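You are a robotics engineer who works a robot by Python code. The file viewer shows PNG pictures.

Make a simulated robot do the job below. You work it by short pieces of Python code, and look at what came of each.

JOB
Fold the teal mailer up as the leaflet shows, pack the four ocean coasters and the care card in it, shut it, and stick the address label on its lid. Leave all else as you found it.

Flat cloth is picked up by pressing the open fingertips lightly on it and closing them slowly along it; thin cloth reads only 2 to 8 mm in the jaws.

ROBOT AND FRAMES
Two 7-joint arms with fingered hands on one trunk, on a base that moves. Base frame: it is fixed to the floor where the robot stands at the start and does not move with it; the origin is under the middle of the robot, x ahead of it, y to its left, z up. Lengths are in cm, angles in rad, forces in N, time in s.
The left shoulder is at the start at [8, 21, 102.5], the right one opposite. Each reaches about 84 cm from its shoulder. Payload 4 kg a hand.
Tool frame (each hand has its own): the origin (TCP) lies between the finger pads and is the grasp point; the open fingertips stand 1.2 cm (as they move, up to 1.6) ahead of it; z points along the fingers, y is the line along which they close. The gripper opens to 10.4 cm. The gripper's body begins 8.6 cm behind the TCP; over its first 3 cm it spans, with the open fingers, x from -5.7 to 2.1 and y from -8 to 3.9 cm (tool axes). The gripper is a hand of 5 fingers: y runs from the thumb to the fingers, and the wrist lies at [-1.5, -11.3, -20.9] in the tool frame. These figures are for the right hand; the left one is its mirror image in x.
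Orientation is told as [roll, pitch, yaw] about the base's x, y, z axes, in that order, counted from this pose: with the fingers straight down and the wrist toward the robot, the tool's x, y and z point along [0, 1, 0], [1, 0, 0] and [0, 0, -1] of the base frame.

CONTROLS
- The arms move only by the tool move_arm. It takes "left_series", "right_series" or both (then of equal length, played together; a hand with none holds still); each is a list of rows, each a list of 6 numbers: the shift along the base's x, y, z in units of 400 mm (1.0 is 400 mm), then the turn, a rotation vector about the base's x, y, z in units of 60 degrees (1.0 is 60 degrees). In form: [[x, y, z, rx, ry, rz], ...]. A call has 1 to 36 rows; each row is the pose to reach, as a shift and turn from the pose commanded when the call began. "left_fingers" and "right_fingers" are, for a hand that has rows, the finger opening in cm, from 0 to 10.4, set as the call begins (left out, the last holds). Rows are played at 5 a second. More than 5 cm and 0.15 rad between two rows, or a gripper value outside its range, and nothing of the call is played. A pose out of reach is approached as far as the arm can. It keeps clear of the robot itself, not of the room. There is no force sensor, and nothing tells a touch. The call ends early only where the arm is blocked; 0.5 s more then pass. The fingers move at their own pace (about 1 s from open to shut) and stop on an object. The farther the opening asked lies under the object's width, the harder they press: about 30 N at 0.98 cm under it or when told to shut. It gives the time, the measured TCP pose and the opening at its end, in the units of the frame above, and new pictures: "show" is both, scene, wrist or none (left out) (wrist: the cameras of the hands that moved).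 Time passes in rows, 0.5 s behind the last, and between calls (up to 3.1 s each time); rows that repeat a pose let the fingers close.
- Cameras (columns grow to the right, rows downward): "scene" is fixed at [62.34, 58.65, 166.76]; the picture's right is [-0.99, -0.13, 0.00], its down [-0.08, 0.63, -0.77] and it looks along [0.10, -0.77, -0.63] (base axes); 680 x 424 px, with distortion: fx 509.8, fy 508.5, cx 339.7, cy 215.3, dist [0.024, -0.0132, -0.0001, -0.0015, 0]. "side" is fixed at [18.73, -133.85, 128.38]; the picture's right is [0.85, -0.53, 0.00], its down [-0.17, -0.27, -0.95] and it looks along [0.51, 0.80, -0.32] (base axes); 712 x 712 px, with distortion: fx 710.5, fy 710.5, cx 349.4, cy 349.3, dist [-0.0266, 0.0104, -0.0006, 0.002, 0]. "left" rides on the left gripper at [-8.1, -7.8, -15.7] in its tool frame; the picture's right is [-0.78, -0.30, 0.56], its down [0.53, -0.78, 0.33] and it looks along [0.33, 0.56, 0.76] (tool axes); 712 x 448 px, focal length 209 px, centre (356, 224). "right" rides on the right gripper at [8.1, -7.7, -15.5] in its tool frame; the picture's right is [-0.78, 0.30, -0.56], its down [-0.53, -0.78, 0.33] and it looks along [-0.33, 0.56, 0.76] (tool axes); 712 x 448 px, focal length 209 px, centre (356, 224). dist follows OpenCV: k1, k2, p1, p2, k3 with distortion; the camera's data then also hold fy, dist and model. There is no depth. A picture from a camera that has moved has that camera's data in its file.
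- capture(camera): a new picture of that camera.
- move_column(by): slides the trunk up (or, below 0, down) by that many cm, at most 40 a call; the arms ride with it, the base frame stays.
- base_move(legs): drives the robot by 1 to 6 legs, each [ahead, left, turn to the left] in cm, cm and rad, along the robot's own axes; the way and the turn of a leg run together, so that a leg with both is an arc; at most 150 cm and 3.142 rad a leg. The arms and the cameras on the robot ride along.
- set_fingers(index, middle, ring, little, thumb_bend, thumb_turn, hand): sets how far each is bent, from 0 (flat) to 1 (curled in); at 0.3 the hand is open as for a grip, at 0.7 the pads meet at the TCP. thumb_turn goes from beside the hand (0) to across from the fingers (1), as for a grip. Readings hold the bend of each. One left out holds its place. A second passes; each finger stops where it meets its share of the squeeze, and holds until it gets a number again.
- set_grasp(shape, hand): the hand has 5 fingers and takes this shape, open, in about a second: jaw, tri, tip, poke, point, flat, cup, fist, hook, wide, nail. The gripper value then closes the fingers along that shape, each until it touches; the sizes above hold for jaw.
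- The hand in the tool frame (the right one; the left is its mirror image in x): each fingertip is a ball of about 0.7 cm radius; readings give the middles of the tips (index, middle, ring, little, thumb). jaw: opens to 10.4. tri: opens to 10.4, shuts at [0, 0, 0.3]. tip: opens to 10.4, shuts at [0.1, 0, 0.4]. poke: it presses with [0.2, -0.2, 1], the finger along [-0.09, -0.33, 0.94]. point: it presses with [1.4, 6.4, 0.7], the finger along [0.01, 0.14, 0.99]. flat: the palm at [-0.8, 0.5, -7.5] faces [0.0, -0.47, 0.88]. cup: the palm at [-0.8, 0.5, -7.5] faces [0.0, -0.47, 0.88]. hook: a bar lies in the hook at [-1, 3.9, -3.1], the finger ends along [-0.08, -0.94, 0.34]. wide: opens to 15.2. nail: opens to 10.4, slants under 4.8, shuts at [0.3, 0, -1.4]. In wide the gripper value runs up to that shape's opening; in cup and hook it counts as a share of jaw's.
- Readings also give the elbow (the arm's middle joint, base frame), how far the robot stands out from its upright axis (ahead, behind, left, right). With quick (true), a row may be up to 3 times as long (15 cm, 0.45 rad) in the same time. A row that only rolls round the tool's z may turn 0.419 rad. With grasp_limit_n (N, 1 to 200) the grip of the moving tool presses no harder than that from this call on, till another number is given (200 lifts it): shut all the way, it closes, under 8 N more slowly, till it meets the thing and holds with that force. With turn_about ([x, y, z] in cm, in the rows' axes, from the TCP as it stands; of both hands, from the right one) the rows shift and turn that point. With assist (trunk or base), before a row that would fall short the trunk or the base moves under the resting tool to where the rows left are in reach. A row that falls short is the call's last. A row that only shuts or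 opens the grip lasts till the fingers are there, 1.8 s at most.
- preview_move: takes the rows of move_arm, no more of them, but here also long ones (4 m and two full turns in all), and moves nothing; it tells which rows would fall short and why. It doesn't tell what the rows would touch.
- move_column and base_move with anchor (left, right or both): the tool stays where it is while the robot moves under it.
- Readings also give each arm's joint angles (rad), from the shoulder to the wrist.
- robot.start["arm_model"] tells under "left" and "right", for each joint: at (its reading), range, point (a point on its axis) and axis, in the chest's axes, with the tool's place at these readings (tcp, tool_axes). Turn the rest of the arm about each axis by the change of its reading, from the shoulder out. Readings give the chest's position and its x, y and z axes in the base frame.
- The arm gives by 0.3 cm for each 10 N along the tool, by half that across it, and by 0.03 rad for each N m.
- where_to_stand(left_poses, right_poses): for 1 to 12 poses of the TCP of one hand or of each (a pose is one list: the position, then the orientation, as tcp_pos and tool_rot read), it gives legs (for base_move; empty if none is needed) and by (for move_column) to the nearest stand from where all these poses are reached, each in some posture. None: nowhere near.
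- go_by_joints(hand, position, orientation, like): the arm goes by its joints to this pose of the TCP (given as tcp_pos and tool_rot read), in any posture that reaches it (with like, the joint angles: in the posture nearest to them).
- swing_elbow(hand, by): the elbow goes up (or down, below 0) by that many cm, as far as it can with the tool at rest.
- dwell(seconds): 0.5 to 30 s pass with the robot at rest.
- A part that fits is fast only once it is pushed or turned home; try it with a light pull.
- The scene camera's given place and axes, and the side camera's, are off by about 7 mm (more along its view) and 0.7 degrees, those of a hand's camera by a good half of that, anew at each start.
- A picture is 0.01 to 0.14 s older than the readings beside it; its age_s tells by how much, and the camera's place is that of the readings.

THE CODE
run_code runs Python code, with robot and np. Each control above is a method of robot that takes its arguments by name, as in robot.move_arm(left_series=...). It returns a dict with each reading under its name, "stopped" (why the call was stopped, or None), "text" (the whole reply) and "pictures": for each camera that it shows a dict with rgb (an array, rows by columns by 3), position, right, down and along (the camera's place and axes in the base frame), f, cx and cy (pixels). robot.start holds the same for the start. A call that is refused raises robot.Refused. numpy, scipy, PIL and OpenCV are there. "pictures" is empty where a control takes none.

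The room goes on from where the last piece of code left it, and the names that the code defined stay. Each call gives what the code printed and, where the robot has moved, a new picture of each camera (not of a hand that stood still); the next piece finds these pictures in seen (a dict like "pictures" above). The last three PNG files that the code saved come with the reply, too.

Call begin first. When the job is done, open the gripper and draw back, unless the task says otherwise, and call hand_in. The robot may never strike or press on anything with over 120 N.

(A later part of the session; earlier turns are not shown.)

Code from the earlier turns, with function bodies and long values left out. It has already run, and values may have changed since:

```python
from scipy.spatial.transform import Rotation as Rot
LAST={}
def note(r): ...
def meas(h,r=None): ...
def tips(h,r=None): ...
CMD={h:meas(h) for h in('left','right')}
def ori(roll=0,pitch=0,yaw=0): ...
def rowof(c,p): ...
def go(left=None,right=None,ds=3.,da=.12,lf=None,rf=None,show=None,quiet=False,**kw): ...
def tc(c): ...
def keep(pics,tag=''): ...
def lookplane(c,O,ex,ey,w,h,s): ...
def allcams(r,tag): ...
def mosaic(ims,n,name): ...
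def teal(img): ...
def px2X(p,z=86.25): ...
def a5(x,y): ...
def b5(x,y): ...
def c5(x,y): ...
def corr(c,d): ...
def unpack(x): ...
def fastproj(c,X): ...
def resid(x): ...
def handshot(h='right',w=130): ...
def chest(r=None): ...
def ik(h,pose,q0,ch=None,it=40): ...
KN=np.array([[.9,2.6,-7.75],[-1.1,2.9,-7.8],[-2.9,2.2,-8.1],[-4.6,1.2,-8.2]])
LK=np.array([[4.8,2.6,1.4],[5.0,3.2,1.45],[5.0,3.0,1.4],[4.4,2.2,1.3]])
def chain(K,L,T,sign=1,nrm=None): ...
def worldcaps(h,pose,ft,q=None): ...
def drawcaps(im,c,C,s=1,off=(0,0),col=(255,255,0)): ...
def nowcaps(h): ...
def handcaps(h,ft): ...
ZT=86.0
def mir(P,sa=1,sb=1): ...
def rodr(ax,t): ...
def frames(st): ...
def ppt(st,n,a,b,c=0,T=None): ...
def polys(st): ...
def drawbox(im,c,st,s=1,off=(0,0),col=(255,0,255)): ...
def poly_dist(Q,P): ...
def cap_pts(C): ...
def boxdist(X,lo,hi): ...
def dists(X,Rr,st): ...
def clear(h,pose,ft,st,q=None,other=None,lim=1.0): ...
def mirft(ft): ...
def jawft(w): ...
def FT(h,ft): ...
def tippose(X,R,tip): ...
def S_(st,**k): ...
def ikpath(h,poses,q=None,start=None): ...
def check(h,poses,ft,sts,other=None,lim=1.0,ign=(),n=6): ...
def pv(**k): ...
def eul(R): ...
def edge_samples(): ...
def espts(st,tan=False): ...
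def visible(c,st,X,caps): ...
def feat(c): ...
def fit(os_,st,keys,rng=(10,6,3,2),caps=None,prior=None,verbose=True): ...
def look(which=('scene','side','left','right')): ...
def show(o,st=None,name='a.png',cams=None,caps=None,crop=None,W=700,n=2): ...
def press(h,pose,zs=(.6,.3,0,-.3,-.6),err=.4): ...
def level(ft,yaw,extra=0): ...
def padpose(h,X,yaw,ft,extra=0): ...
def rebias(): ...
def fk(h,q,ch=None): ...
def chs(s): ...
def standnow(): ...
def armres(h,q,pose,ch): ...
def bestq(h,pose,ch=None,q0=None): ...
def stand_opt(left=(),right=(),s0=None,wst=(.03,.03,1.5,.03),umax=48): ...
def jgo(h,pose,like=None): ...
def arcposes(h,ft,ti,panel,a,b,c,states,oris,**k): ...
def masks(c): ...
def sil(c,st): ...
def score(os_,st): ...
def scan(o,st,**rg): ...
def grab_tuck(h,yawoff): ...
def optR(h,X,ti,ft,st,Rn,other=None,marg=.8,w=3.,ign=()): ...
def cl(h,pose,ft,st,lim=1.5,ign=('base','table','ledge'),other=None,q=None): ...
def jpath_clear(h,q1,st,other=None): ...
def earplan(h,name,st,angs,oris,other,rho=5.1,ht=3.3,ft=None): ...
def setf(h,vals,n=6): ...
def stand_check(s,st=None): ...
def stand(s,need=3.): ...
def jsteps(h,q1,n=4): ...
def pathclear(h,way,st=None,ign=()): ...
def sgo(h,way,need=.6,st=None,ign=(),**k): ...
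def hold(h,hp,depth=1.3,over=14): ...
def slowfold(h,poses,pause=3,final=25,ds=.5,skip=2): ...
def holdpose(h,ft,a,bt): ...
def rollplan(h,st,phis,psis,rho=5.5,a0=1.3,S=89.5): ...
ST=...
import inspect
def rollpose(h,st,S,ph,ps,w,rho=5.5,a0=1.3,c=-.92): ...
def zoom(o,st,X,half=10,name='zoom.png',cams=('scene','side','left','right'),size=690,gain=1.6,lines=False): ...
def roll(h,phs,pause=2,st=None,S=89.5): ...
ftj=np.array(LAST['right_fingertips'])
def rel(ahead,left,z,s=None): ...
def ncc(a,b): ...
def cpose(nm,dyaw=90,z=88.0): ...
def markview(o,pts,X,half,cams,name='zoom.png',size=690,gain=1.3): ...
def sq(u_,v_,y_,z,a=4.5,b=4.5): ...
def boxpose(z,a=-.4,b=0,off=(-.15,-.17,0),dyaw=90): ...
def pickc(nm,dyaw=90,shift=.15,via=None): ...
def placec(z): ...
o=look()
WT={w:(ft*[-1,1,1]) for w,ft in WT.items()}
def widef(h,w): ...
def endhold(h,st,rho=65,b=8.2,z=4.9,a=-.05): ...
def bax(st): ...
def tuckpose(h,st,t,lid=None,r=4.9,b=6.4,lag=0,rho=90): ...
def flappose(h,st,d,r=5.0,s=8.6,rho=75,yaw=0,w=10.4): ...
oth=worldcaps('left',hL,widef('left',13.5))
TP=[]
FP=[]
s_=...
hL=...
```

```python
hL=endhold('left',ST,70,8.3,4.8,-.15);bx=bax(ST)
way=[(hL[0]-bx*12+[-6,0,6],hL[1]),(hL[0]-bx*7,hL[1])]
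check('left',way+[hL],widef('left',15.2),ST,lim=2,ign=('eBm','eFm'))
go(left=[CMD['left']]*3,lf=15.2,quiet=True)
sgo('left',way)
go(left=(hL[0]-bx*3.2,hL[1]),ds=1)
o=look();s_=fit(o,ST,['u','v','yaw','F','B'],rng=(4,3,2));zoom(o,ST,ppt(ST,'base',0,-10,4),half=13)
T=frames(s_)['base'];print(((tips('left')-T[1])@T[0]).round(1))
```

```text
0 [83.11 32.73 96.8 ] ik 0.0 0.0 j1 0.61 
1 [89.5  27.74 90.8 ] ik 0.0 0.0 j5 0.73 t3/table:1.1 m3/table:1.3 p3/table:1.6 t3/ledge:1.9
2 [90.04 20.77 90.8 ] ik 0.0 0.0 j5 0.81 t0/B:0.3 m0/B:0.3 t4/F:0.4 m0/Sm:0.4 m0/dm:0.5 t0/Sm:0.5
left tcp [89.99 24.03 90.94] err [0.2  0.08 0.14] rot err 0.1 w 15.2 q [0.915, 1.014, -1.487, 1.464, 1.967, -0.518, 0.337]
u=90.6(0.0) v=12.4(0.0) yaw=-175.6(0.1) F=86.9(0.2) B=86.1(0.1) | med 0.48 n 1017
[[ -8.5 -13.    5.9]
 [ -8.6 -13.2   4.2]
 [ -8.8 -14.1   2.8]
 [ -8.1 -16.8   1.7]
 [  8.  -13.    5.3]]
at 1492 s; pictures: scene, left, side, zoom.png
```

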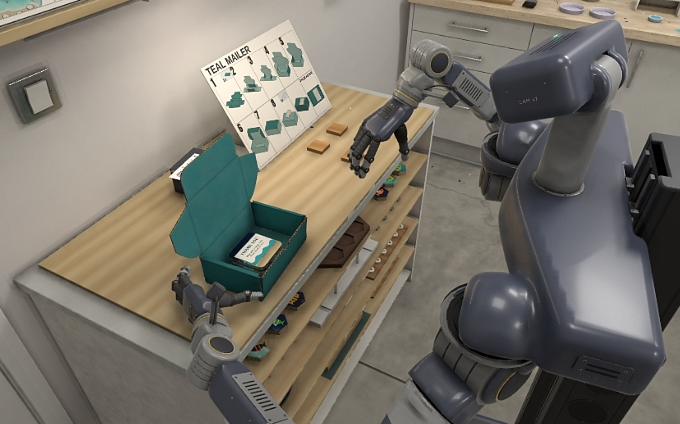

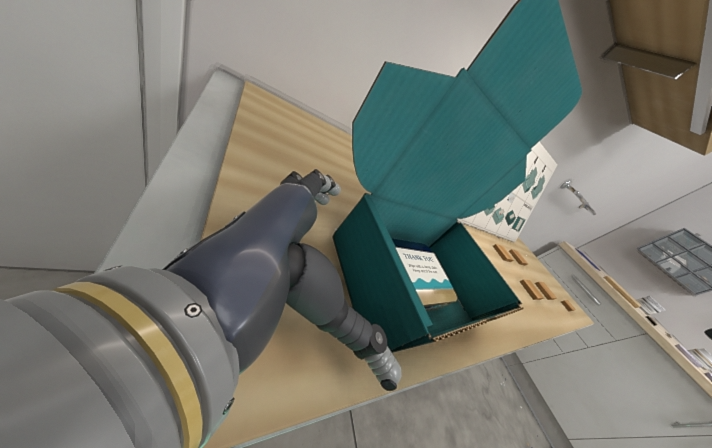

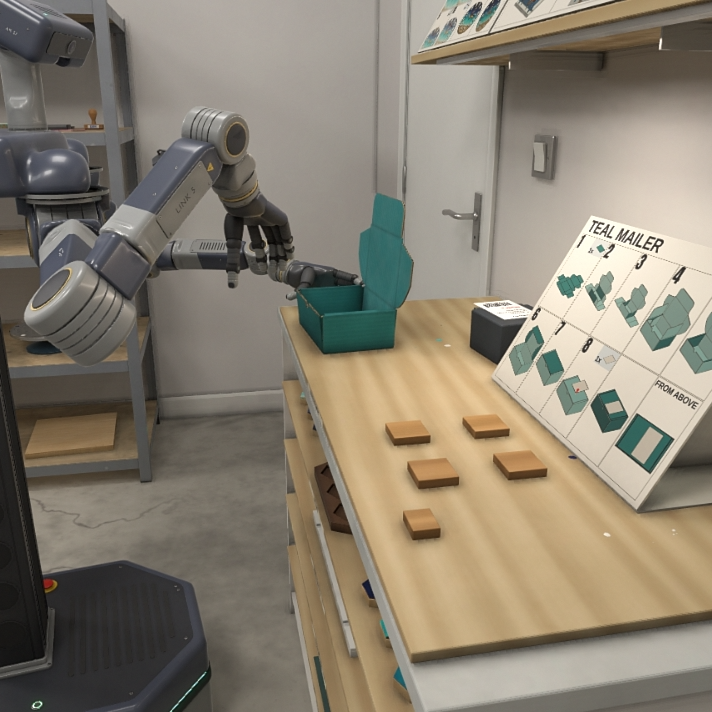

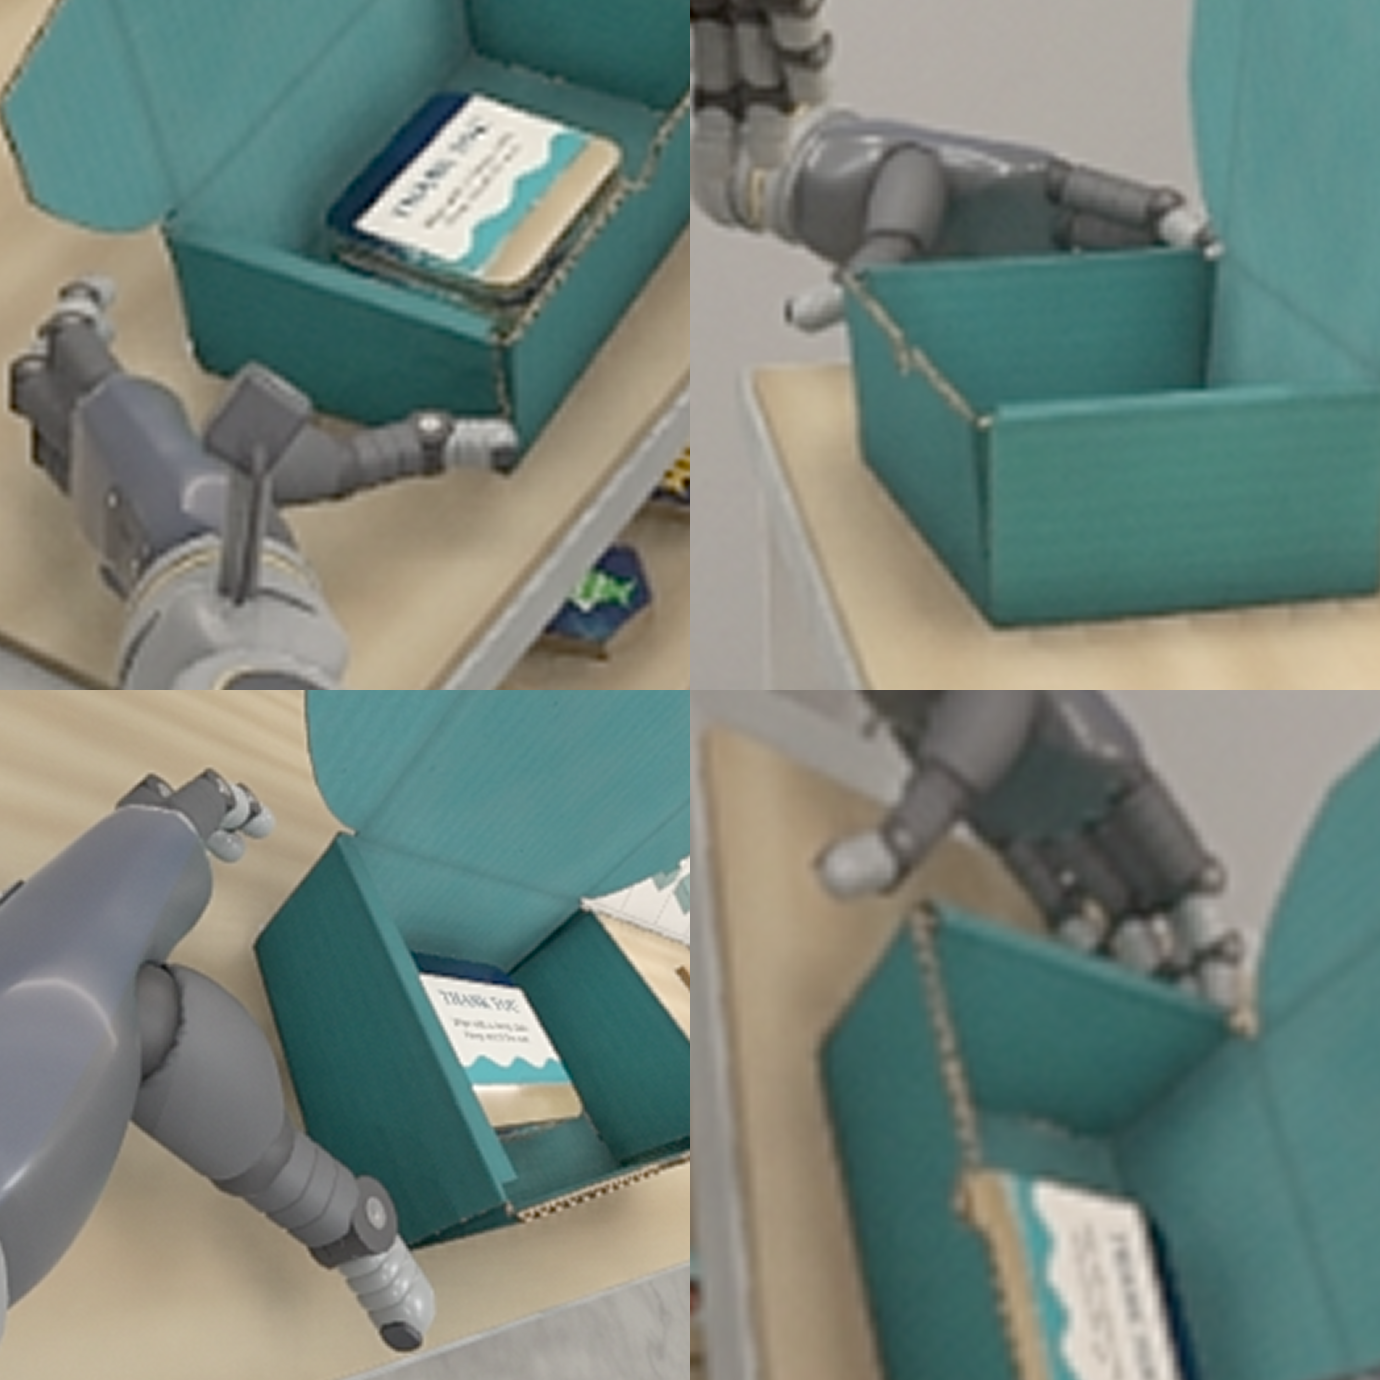

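```python
def endhold(h,st,rho=70,b=8.4,z=4.8,a=-.1,yaw=4):
    sg=1 if h=='right' else -1;X=ppt(st,'base',a,sg*b);X[2]=ZT+z;return (X,ori(sg*rho,0,st['yaw']+180+sg*yaw))
hL=endhold('left',ST)
go(left=[(hL[0]-bx*3,hL[1]),hL],ds=.5)
go(left=[hL]*8,lf=12.0,grasp_limit_n=16);note(robot.dwell(seconds=2))
o=look();s_=fit(o,ST,['u','v','yaw','F','B','lid'],rng=(4,3,2));zoom(o,ST,ppt(ST,'base',0,-10,4),half=13)
T=frames(s_)['base'];print(((tips('left')-T[1])@T[0]).round(1),LAST['left_gripper_width'],meas('left')[0]-CMD['left'][0])
```

```text
left tcp [90.06 20.89 90.75] err [ 0.07  0.03 -0.05] rot err 0.3 w 15.2 q [0.824, 1.023, -1.464, 1.422, 1.993, -0.538, 0.311]
left tcp [90.18 21.13 90.9 ] err [0.2  0.27 0.1 ] rot err 0.3 w 11.75 q [0.824, 1.023, -1.464, 1.422, 1.993, -0.536, 0.311]
u=90.6(0.0) v=11.2(0.1) yaw=-169.6(0.1) F=86.7(0.4) B=86.0(0.5) lid=-0.6(0.8) | med 0.49 n 762
[[ -7.8  -8.7   5.3]
 [ -8.   -9.1   3.8]
 [ -8.1  -9.9   2.4]
 [ -8.3 -12.5   1.6]
 [  5.4 -11.2   4.8]] 11.88 [0.18 0.22 0.09]
at 1501 s; pictures: scene, left, side, zoom.png
```

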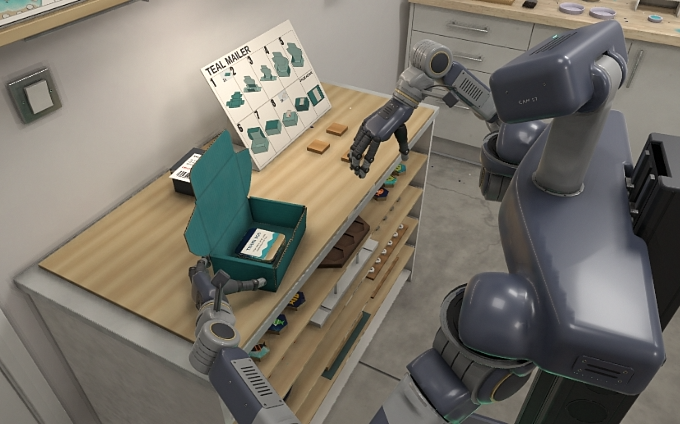

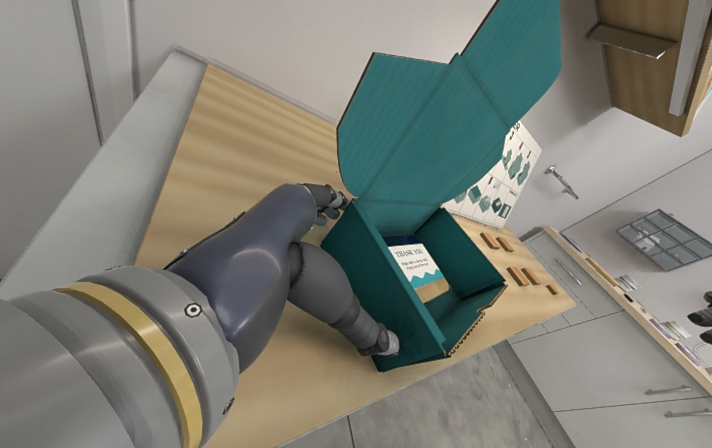

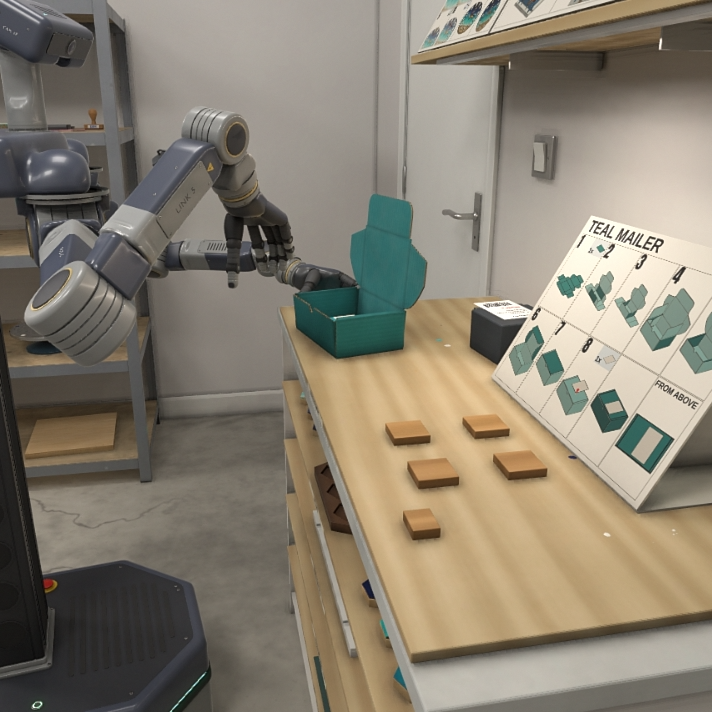

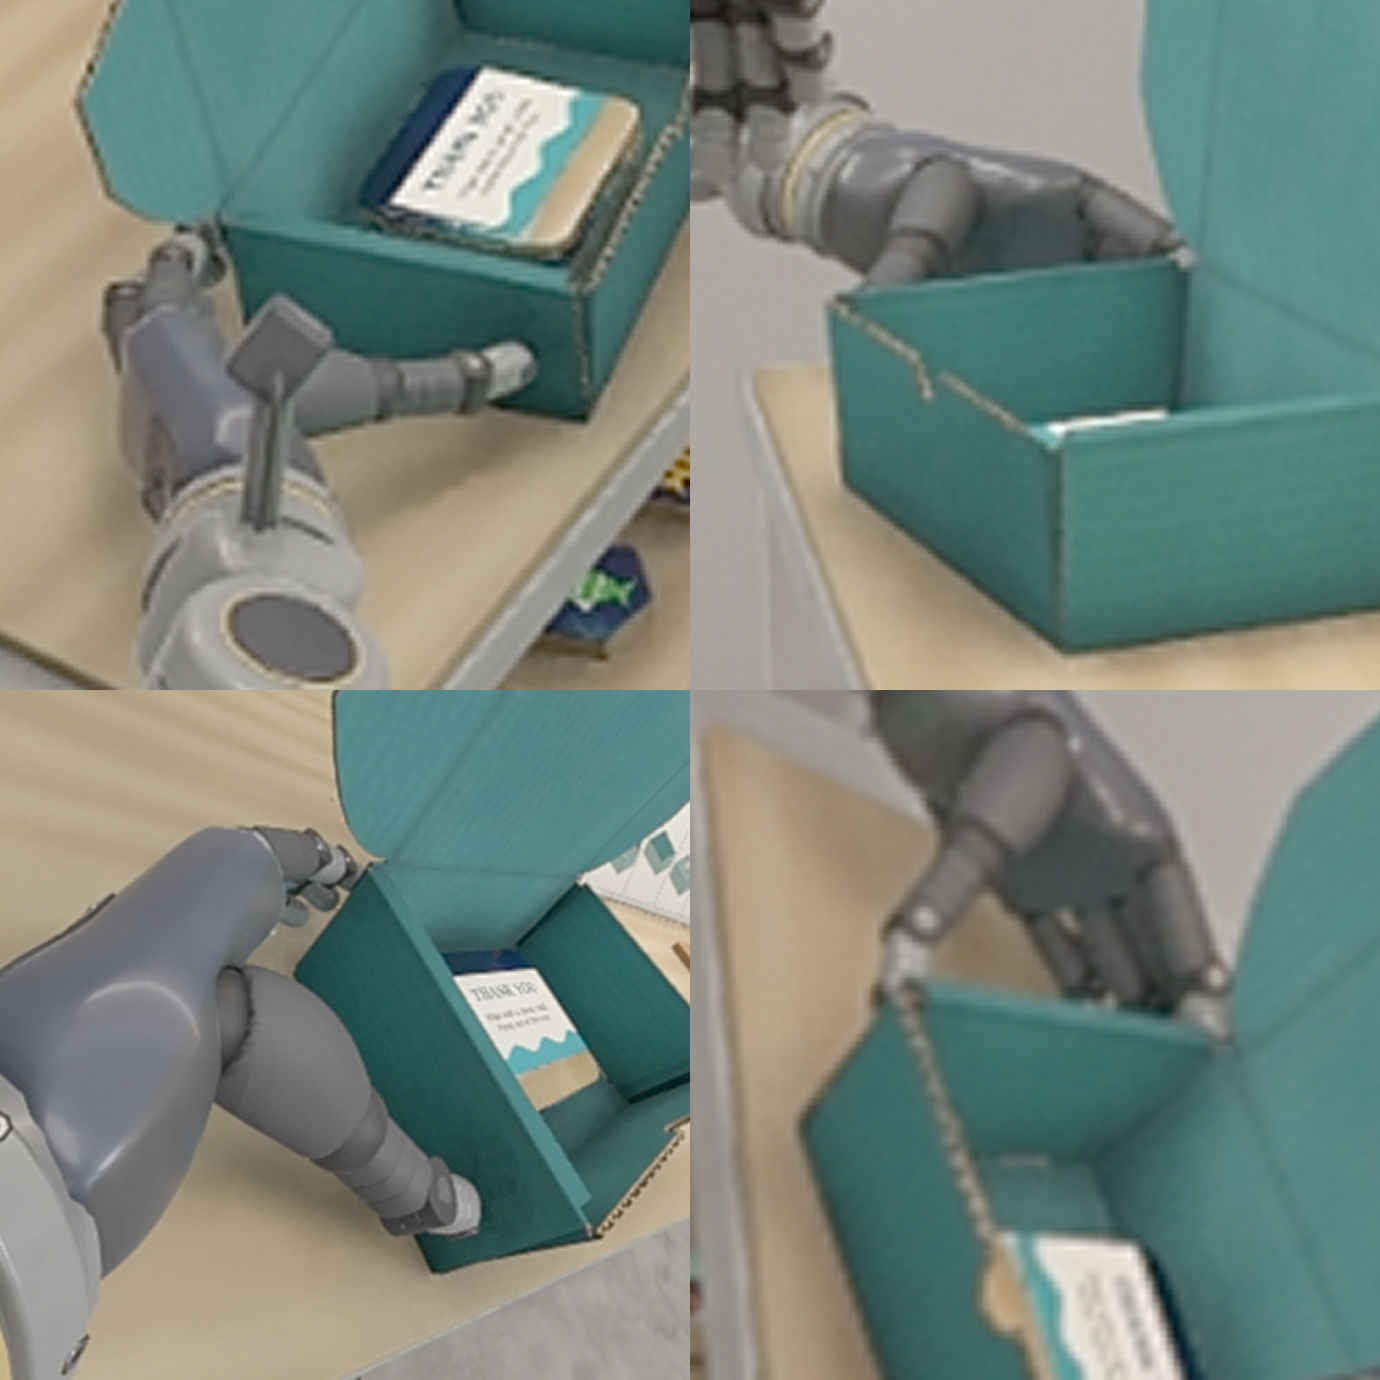

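```python
ST.update({k:s_[k] for k in('u','v','yaw','F','B','lid')});bx=bax(ST)
p,R=CMD['left']
go(left=(p+[.5,.6,0],R),ds=.5,quiet=True)
go(left=[CMD['left']]*4,lf=14.0,quiet=True,grasp_limit_n=20)
go(left=[(p+[.3,5,0],R),(p+[-3,12,8],R)],ds=1.5,quiet=True)
note(robot.set_grasp(shape='jaw',hand='left'))
yb=ST['yaw']+180
X=ppt(ST,'base',1.0,-9.8);X[2]=ZT+14
sgo('left',[(X-bx*6,ori(0,0,yb-90))],lf=4.6)
note(robot.dwell(seconds=1))
o=look();s_=fit(o,ST,['u','v','yaw','F','B','lid'],rng=(4,3,2));ST.update({k:s_[k] for k in('u','v','yaw','F','B','lid')});yb=ST['yaw']+180;bx=bax(ST)
X=ppt(ST,'base',-.4,0);markview(o,[sq(X[0],X[1],ST['yaw'],89.2)],[X[0],X[1],89],13,('scene','right'))
ftj=np.array(LAST['left_fingertips']);print(ftj)
R=ori(0,0,yb-90);X=ppt(ST,'base',-.2,-6.7);X[2]=ZT+1.1;hpL3=tippose(X,R,ftj[1])
print(cl('left',hpL3,ftj,ST,2.5,ign=('ledge','eFm','eBm')))
```

```text
Traceback (most recent call last):
  File "code123", line 9, in <module>
    sgo('left',[(X-bx*6,ori(0,0,yb-90))],lf=4.6)
    ~~~^^^^^^^^^^^^^^^^^^^^^^^^^^^^^^^^^^^^^^^^^
  File "code60", line 13, in sgo
    if c[0]<need: raise RuntimeError('path %s %s'%(h,c))
                  ^^^^^^^^^^^^^^^^^^^^^^^^^^^^^^^^^^^^^^
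RuntimeError: path left (0.3, 't3', 'dm', '9/15')
at 1509 s; pictures: scene, left, side
```

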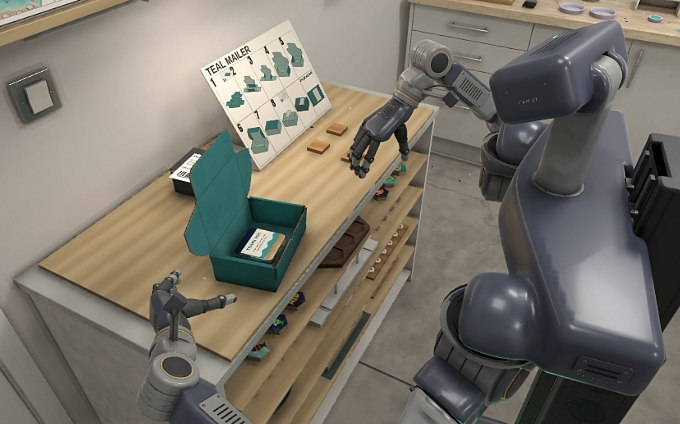

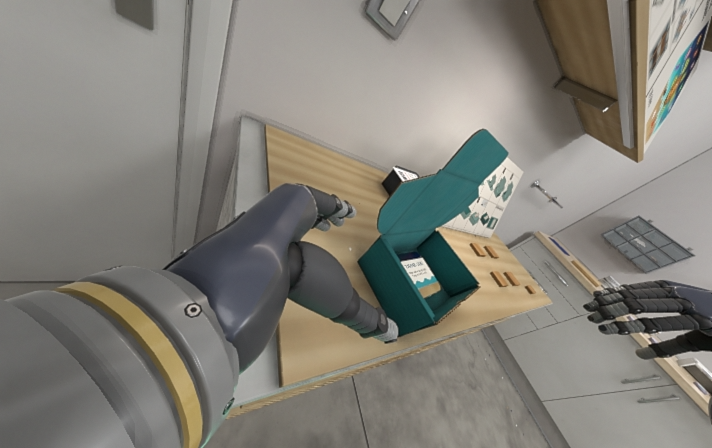

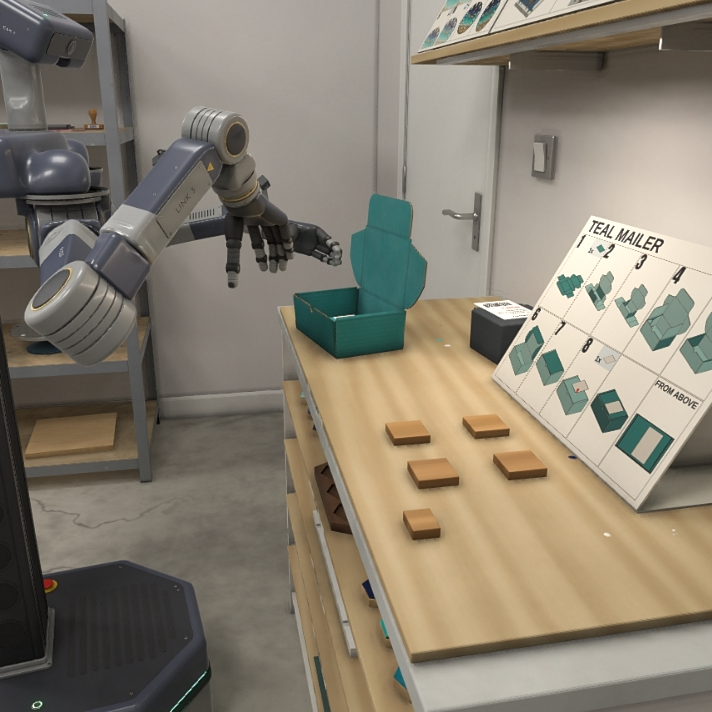

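```python
X=ppt(ST,'base',2.0,-9.8);X[2]=ZT+14
sgo('left',[(X-bx*13+[-2,0,0],ori(0,0,yb-90)),(X-bx*6,ori(0,0,yb-90))],lf=4.6)
note(robot.dwell(seconds=1))
o=look();s_=fit(o,ST,['u','v','yaw','F','B','lid'],rng=(4,3,2));ST.update({k:s_[k] for k in('u','v','yaw','F','B','lid')});yb=ST['yaw']+180;bx=bax(ST)
X=ppt(ST,'base',-.4,0);markview(o,[sq(X[0],X[1],ST['yaw'],89.2)],[X[0],X[1],89],13,('scene','right'))
ftj=np.array(LAST['left_fingertips']);print(ftj)
R=ori(0,0,yb-90);X=ppt(ST,'base',-.2,-6.7);X[2]=ZT+1.1;hpL3=tippose(X,R,ftj[1])
print(cl('left',hpL3,ftj,ST,2.5,ign=('ledge','eFm','eBm')))
```

```text
u=90.8(0.0) v=10.3(0.0) yaw=-167.2(0.1) F=85.8(0.3) B=86.8(0.4) lid=-1.8(0.6) | med 0.37 n 1033
[[-0.58  3.06  0.44]
 [ 1.06  2.92  0.38]
 [ 2.75  3.11 -0.04]
 [ 4.36  3.37 -1.21]
 [ 0.02 -3.    0.32]]
t0/base:0.0 t1/base:0.1 t0/table:0.3 t1/table:0.4 t4/table:0.4 t2/base:0.5 m1/base:0.7 t2/table:0.8
at 1517 s; pictures: scene, left, side, zoom.png
```

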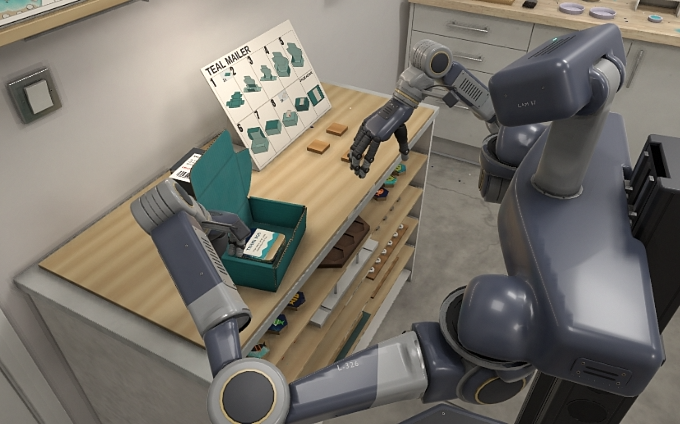

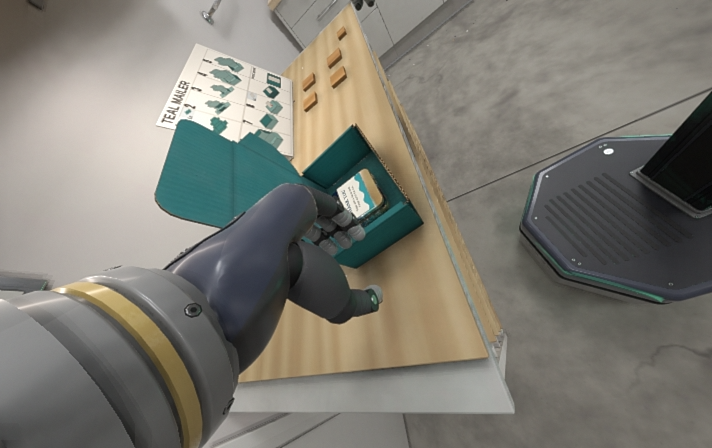

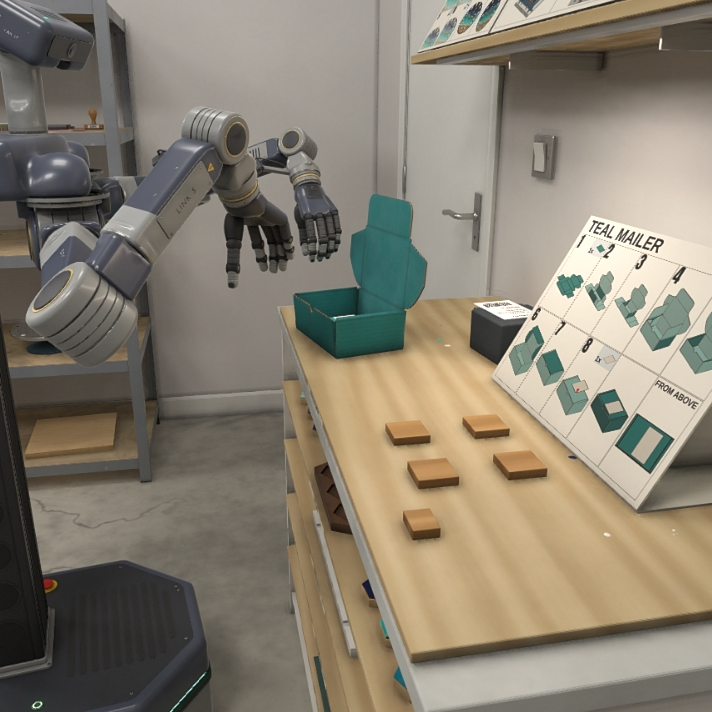

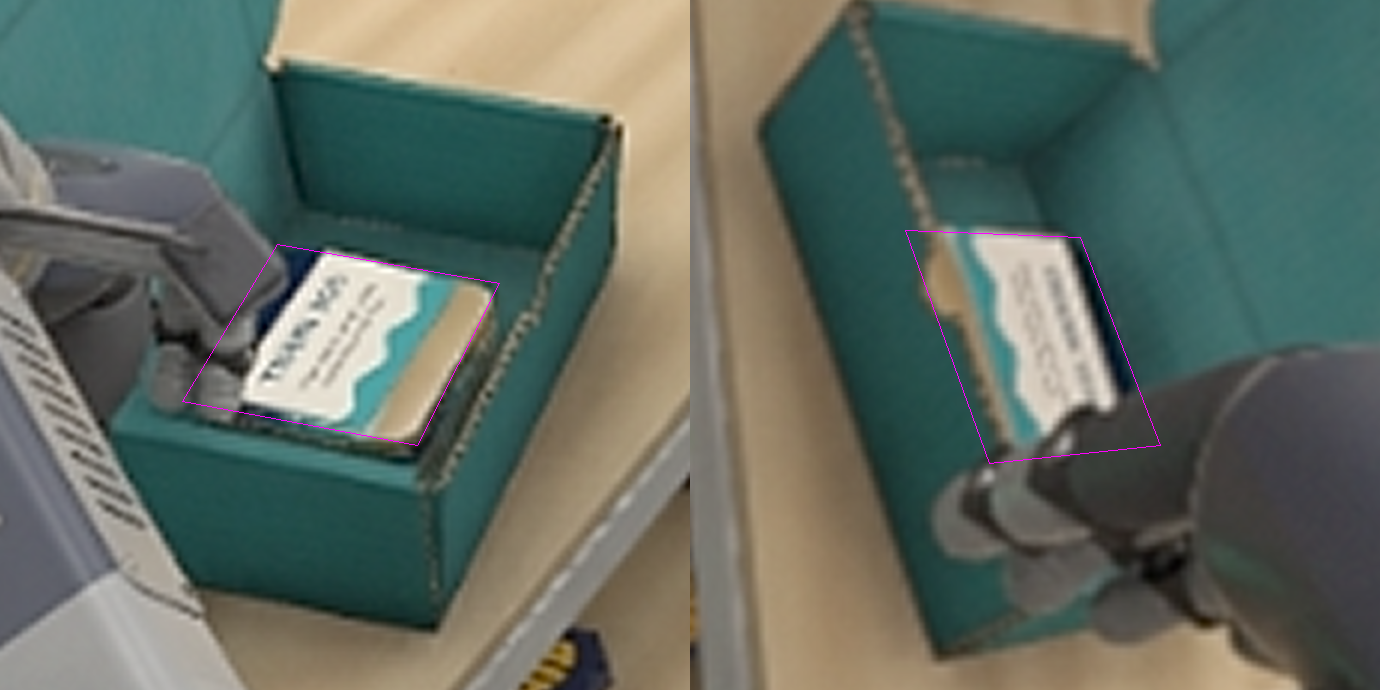

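```python
_dists0=dists
def dists(X,Rr,st):
    D=_dists0(X,Rr,st)
    if st is not None:
        R,t=frames(st)['base'];D['stack']=boxdist((X-t)@R,(-5,-4.6,0),(4.2,4.6,3.2))-Rr
    return D
R=ori(0,0,yb-90);X=ppt(ST,'base',-.2,-7.2);X[2]=ZT+1.1;hp=hpL3=tippose(X,R,ftj[1])
print(cl('left',hp,ftj,ST,2.0,ign=('ledge','eFm','eBm','base','table')))
sgo('left',[(hp[0]+[0,0,10],hp[1]),(hp[0]+[0,0,1.5],hp[1])],need=.3,ds=1.5)
go(left=(hp[0]+[0,0,-.5],hp[1]),ds=.4,quiet=True)
print('hold err',meas('left')[0]-CMD['left'][0],tips('left')[:,2],LAST['left_gripper_width'])
note(robot.set_grasp(shape='tri',hand='right'))
for w in (4,.5):
    go(right=[CMD['right']]*4,rf=w,quiet=True);note(robot.dwell(seconds=.5));print(w,LAST['right_fingertips'])
ftTri=np.array(LAST['right_fingertips'])
go(right=[CMD['right']]*4,rf=4.5,quiet=True)
oth=nowcaps('left');TP=[];SS=[]
for t in (0,15,30,45,60,75,95):
    p,s_=tuckpose('right',ST,t,lid=0);TP.append(p);SS.append(s_)
check('right',[(TP[0][0]+bx*10,TP[0][1])]+TP,ftTri,[ST]+SS,other=oth,lim=2,ign=('tuck',))
```

```text
m1/stack:0.1 m2/stack:0.3 t2/stack:0.6 t1/stack:0.6 p1/stack:0.7 m0/stack:0.7 t0/stack:0.9 p3/Im:0.9
hold err [ 0.17 -0.05  0.72] [87.46 87.45 87.77 88.94 87.35] 4.62
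4 [[0.98, 2.67, 0.41], [-0.91, 2.73, 0.35], [-2.53, -0.72, -5.51], [-3.6, -0.75, -6.17], [0.0, -2.75, 0.3]]
0.5 [[0.94, 1.03, 0.48], [-0.91, 1.02, 0.43], [-2.54, -0.64, -5.59], [-3.72, -0.8, -6.19], [-0.02, -1.01, 0.33]]
0 [102.36  -4.27 110.99] ik 0.0 0.0 j5 0.51 
1 [100.14   5.48 110.99] ik 0.0 0.0 j5 0.58 p3/lid:1.2 m3/lid:1.3 palm/dp:1.4 p3/dp:1.5 m3/dp:1.6 m2/lid:1.7
2 [ 98.89   5.2  110.9 ] ik 0.0 0.0 j5 0.55 p3/lid:1.2 m3/lid:1.3 p3/dp:1.5 palm/dp:1.6 m3/dp:1.6 m2/lid:1.7
3 [ 97.72   4.93 110.47] ik 0.0 0.0 j5 0.49 p3/lid:1.2 m3/lid:1.3 p3/dp:1.5 m3/dp:1.6 palm/dp:1.7 m2/lid:1.7
4 [ 96.69   4.7  109.75] ik 0.0 0.0 j5 0.41 p3/lid:1.2 m3/lid:1.3 m3/dp:1.5 p3/dp:1.5 palm/dp:1.6 t3/dp:1.7
5 [ 95.88   4.51 108.78] ik 0.0 0.0 j5 0.34 p3/lid:1.2 m3/lid:1.3 m3/dp:1.3 palm/dp:1.3 t3/dp:1.4 p3/dp:1.4
6 [ 95.34   4.39 107.63] ik 0.0 0.0 j5 0.28 palm/dp:1.0 t3/dp:1.0 m3/dp:1.1 p3/lid:1.2 m3/lid:1.3 p3/dp:1.3
7 [ 95.1    4.33 105.94] ik 0.0 0.0 j6 0.04 t3/dp:0.5 palm/dp:0.6 m3/dp:0.7 p3/dp:1.1 p3/lid:1.2 m3/lid:1.3
at 1532 s; pictures: scene, right, left, side
```

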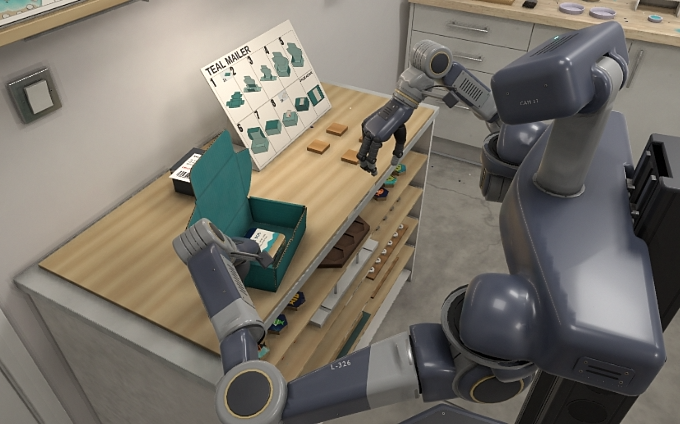

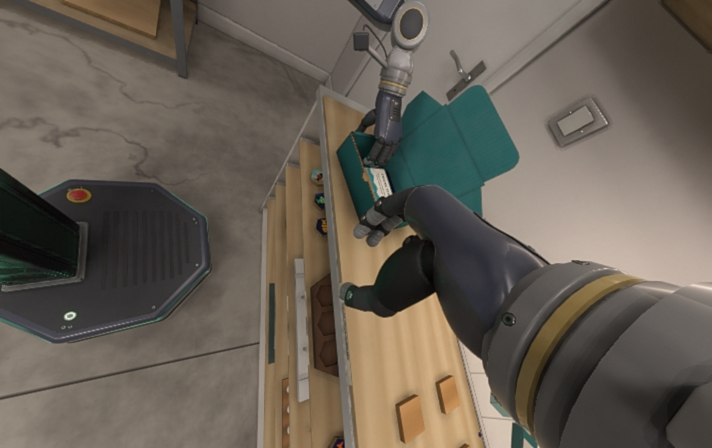

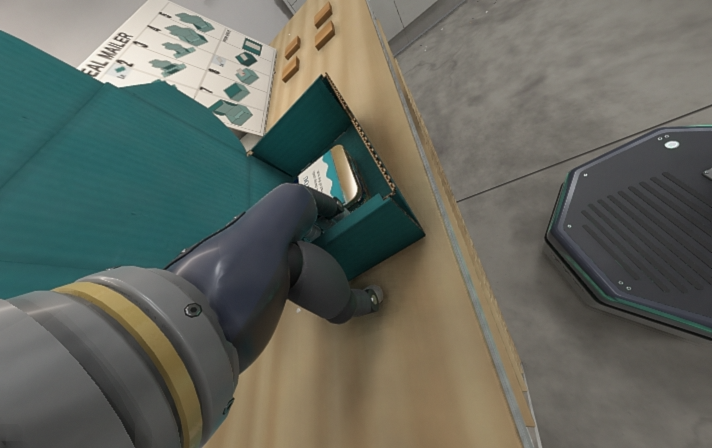

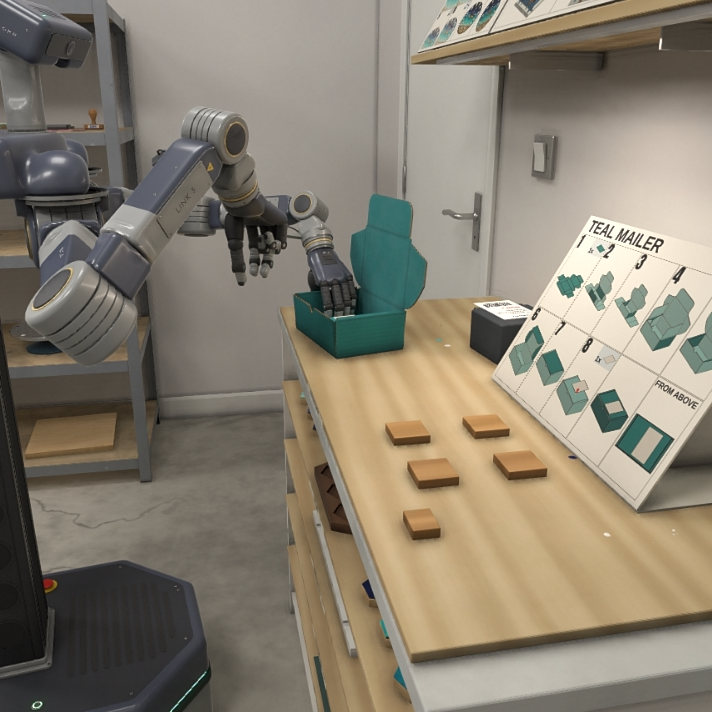

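```python
TP=[];SS=[]
for t in (0,15,30,45,60,75,95):
    p,s_=tuckpose('right',ST,t,lid=0,rho=65,r=4.6,b=6.3);TP.append(p);SS.append(s_)
app=(TP[0][0]-TP[0][1][:,2]*9,TP[0][1])
check('right',[app]+TP,ftTri,[ST]+SS,other=oth,lim=2.5,ign=('tuck',))
p0,_=tuckpose('right',ST,0,rho=65,r=4.6,b=6.3);app=(p0[0]-p0[1][:,2]*9,p0[1])
pv(right=[app]+TP)
sgo('right',[(app[0]+[-10,-4,2],app[1]),app,(p0[0]-p0[1][:,2]*1,p0[1])])
print(LAST['right_joint angles'])
o=look();s_=fit(o,ST,['u','v','yaw','F','B','lid','tuck'],rng=(4,3,2));zoom(o,s_,meas('right')[0],half=12)
T=frames(s_)['tuck'];print(((tips('right')-T[1])@T[0]).round(1))
```

```text
0 [102.12  -2.3  114.64] ik 0.0 0.0 j2 0.57 
1 [100.1    5.61 110.84] ik 0.0 0.0 j2 0.68 
2 [ 98.9    5.33 110.75] ik 0.0 0.0 j2 0.83 
3 [ 97.75   5.07 110.34] ik 0.0 0.0 j5 0.84 
4 [ 96.76   4.85 109.64] ik 0.0 0.0 j5 0.77 
5 [ 95.97   4.67 108.7 ] ik 0.0 0.0 j5 0.66 
6 [ 95.45   4.55 107.58] ik 0.0 0.0 j5 0.51 
7 [ 95.22   4.5  105.95] ik 0.0 0.0 j5 0.35 fore/table:1.0 fore/ledge:1.8
every row is in reach
[0.728, 1.517, -1.079, 0.969, 2.084, -1.105, 0.492]
u=90.7(0.0) v=10.4(0.0) yaw=-167.0(0.1) F=86.2(0.2) B=88.1(0.4) lid=-3.6(0.7) tuck=-1.0(0.9) | med 0.48 n 932
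[[-32.6   6.9  -2.9]
 [-30.9   7.7  -3. ]
 [-31.9  13.8   0.7]
 [-31.1  14.8   0.8]
 [-31.6   7.4   3.1]]
at 1536 s; pictures: scene, right, side, zoom.png
```

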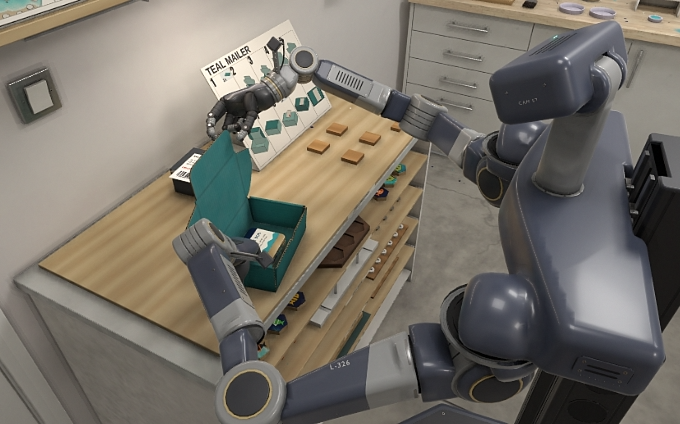

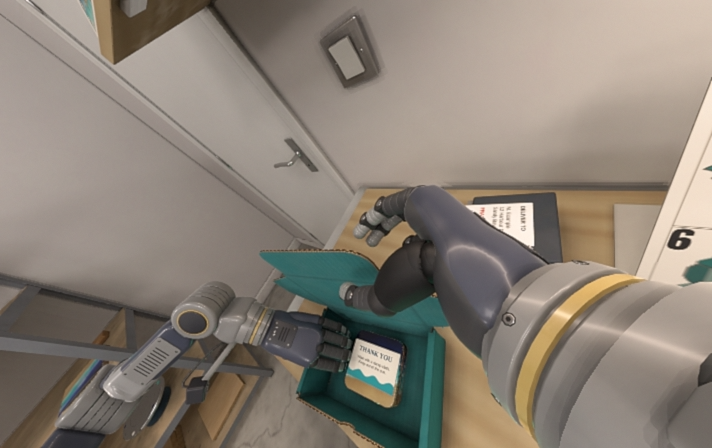

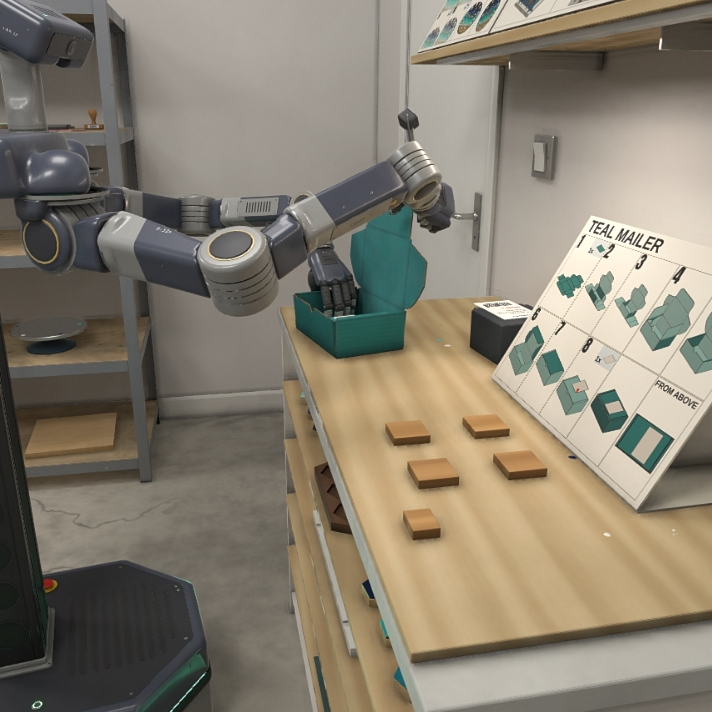

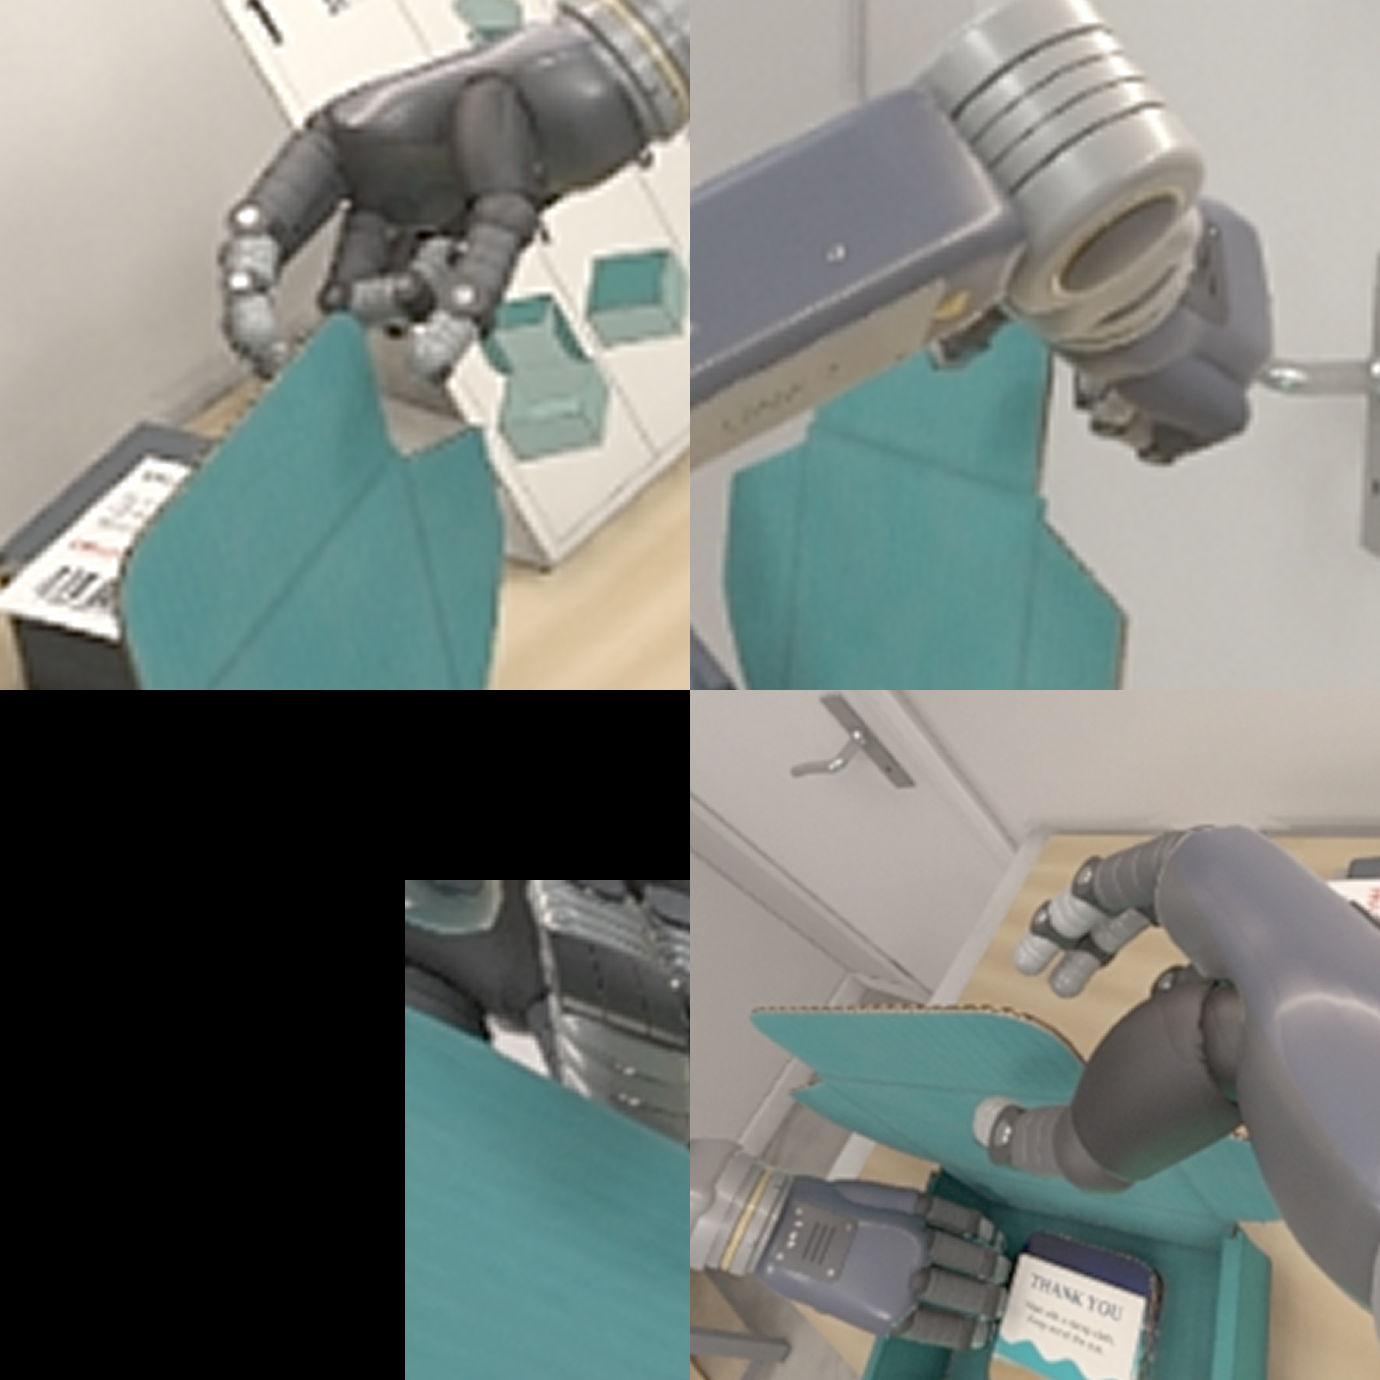

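```python
ST.update(u=90.75,v=10.35,yaw=-167.1)
tp=lambda t,lid,lag=0: tuckpose('right',ST,t,lid=lid,rho=65,r=4.5,b=6.0,lag=lag)[0]
go(right=tp(0,ST['lid']),ds=.5,quiet=True)
go(right=[CMD['right']]*6,rf=0,grasp_limit_n=20,quiet=True);note(robot.dwell(seconds=1));print(LAST['right_gripper_width'],LAST['right_fingertips'],meas('right')[0]-CMD['right'][0])
def armclear(h):
    c=[x for x in clear(h,meas(h),LAST[h+'_fingertips'],None,LAST[h+'_joint angles'],None,8) if x[1] in('fore','upper','wrist','cam')];return c[:2]
for t,lid in((8,3),(16,4),(25,4),(35,3),(45,2)):
    go(right=tp(t,lid),ds=.4,da=.05,quiet=True);note(robot.dwell(seconds=2))
    print(t,meas('right')[0]-CMD['right'][0],'%.1f'%np.degrees(Rot.from_matrix(meas('right')[1]@CMD['right'][1].T).magnitude()),LAST['right_gripper_width'],armclear('right'),meas('left')[0]-CMD['left'][0])
o=look();s_=S_(ST,tuck=45,lid=2);s_=scan(o,s_,lid=(-8,16),tuck=(10,58));s_=fit(o,s_,['u','v','yaw','lid','tuck'],rng=(4,3,2));zoom(o,s_,ppt(ST,'lid',-26,3),half=14,lines=('lid','tuck'))
```

```text
0.0 [[0.98, 0.23, 0.4], [-1.24, 0.21, 0.32], [-2.47, -0.37, -6.64], [-3.69, -0.57, -7.03], [-0.07, -1.08, 0.4]] [ 0.07  0.07 -0.08]
8 [0.11 0.03 0.09] 0.2 0.0 [] [ 0.18 -0.13  0.62]
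16 [-0.09  0.05  0.17] 0.3 0.0 [] [ 0.18 -0.1   0.64]
25 [-0.04 -0.05  0.16] 0.6 0.0 [] [ 0.15 -0.12  0.6 ]
35 [-0.08 -0.13  0.49] 0.4 0.0 [] [ 0.16 -0.13  0.64]
45 [-0.13 -0.07  0.38] 0.6 0.0 [] [ 0.22 -0.09  0.61]
scan {'lid': 5.0, 'tuck': 40.0}
u=90.8(0.0) v=10.2(0.0) yaw=-166.9(0.1) lid=6.4(0.2) tuck=36.2(0.5) | med 0.50 n 778
at 1558 s; pictures: scene, right, side, zoom.png
```

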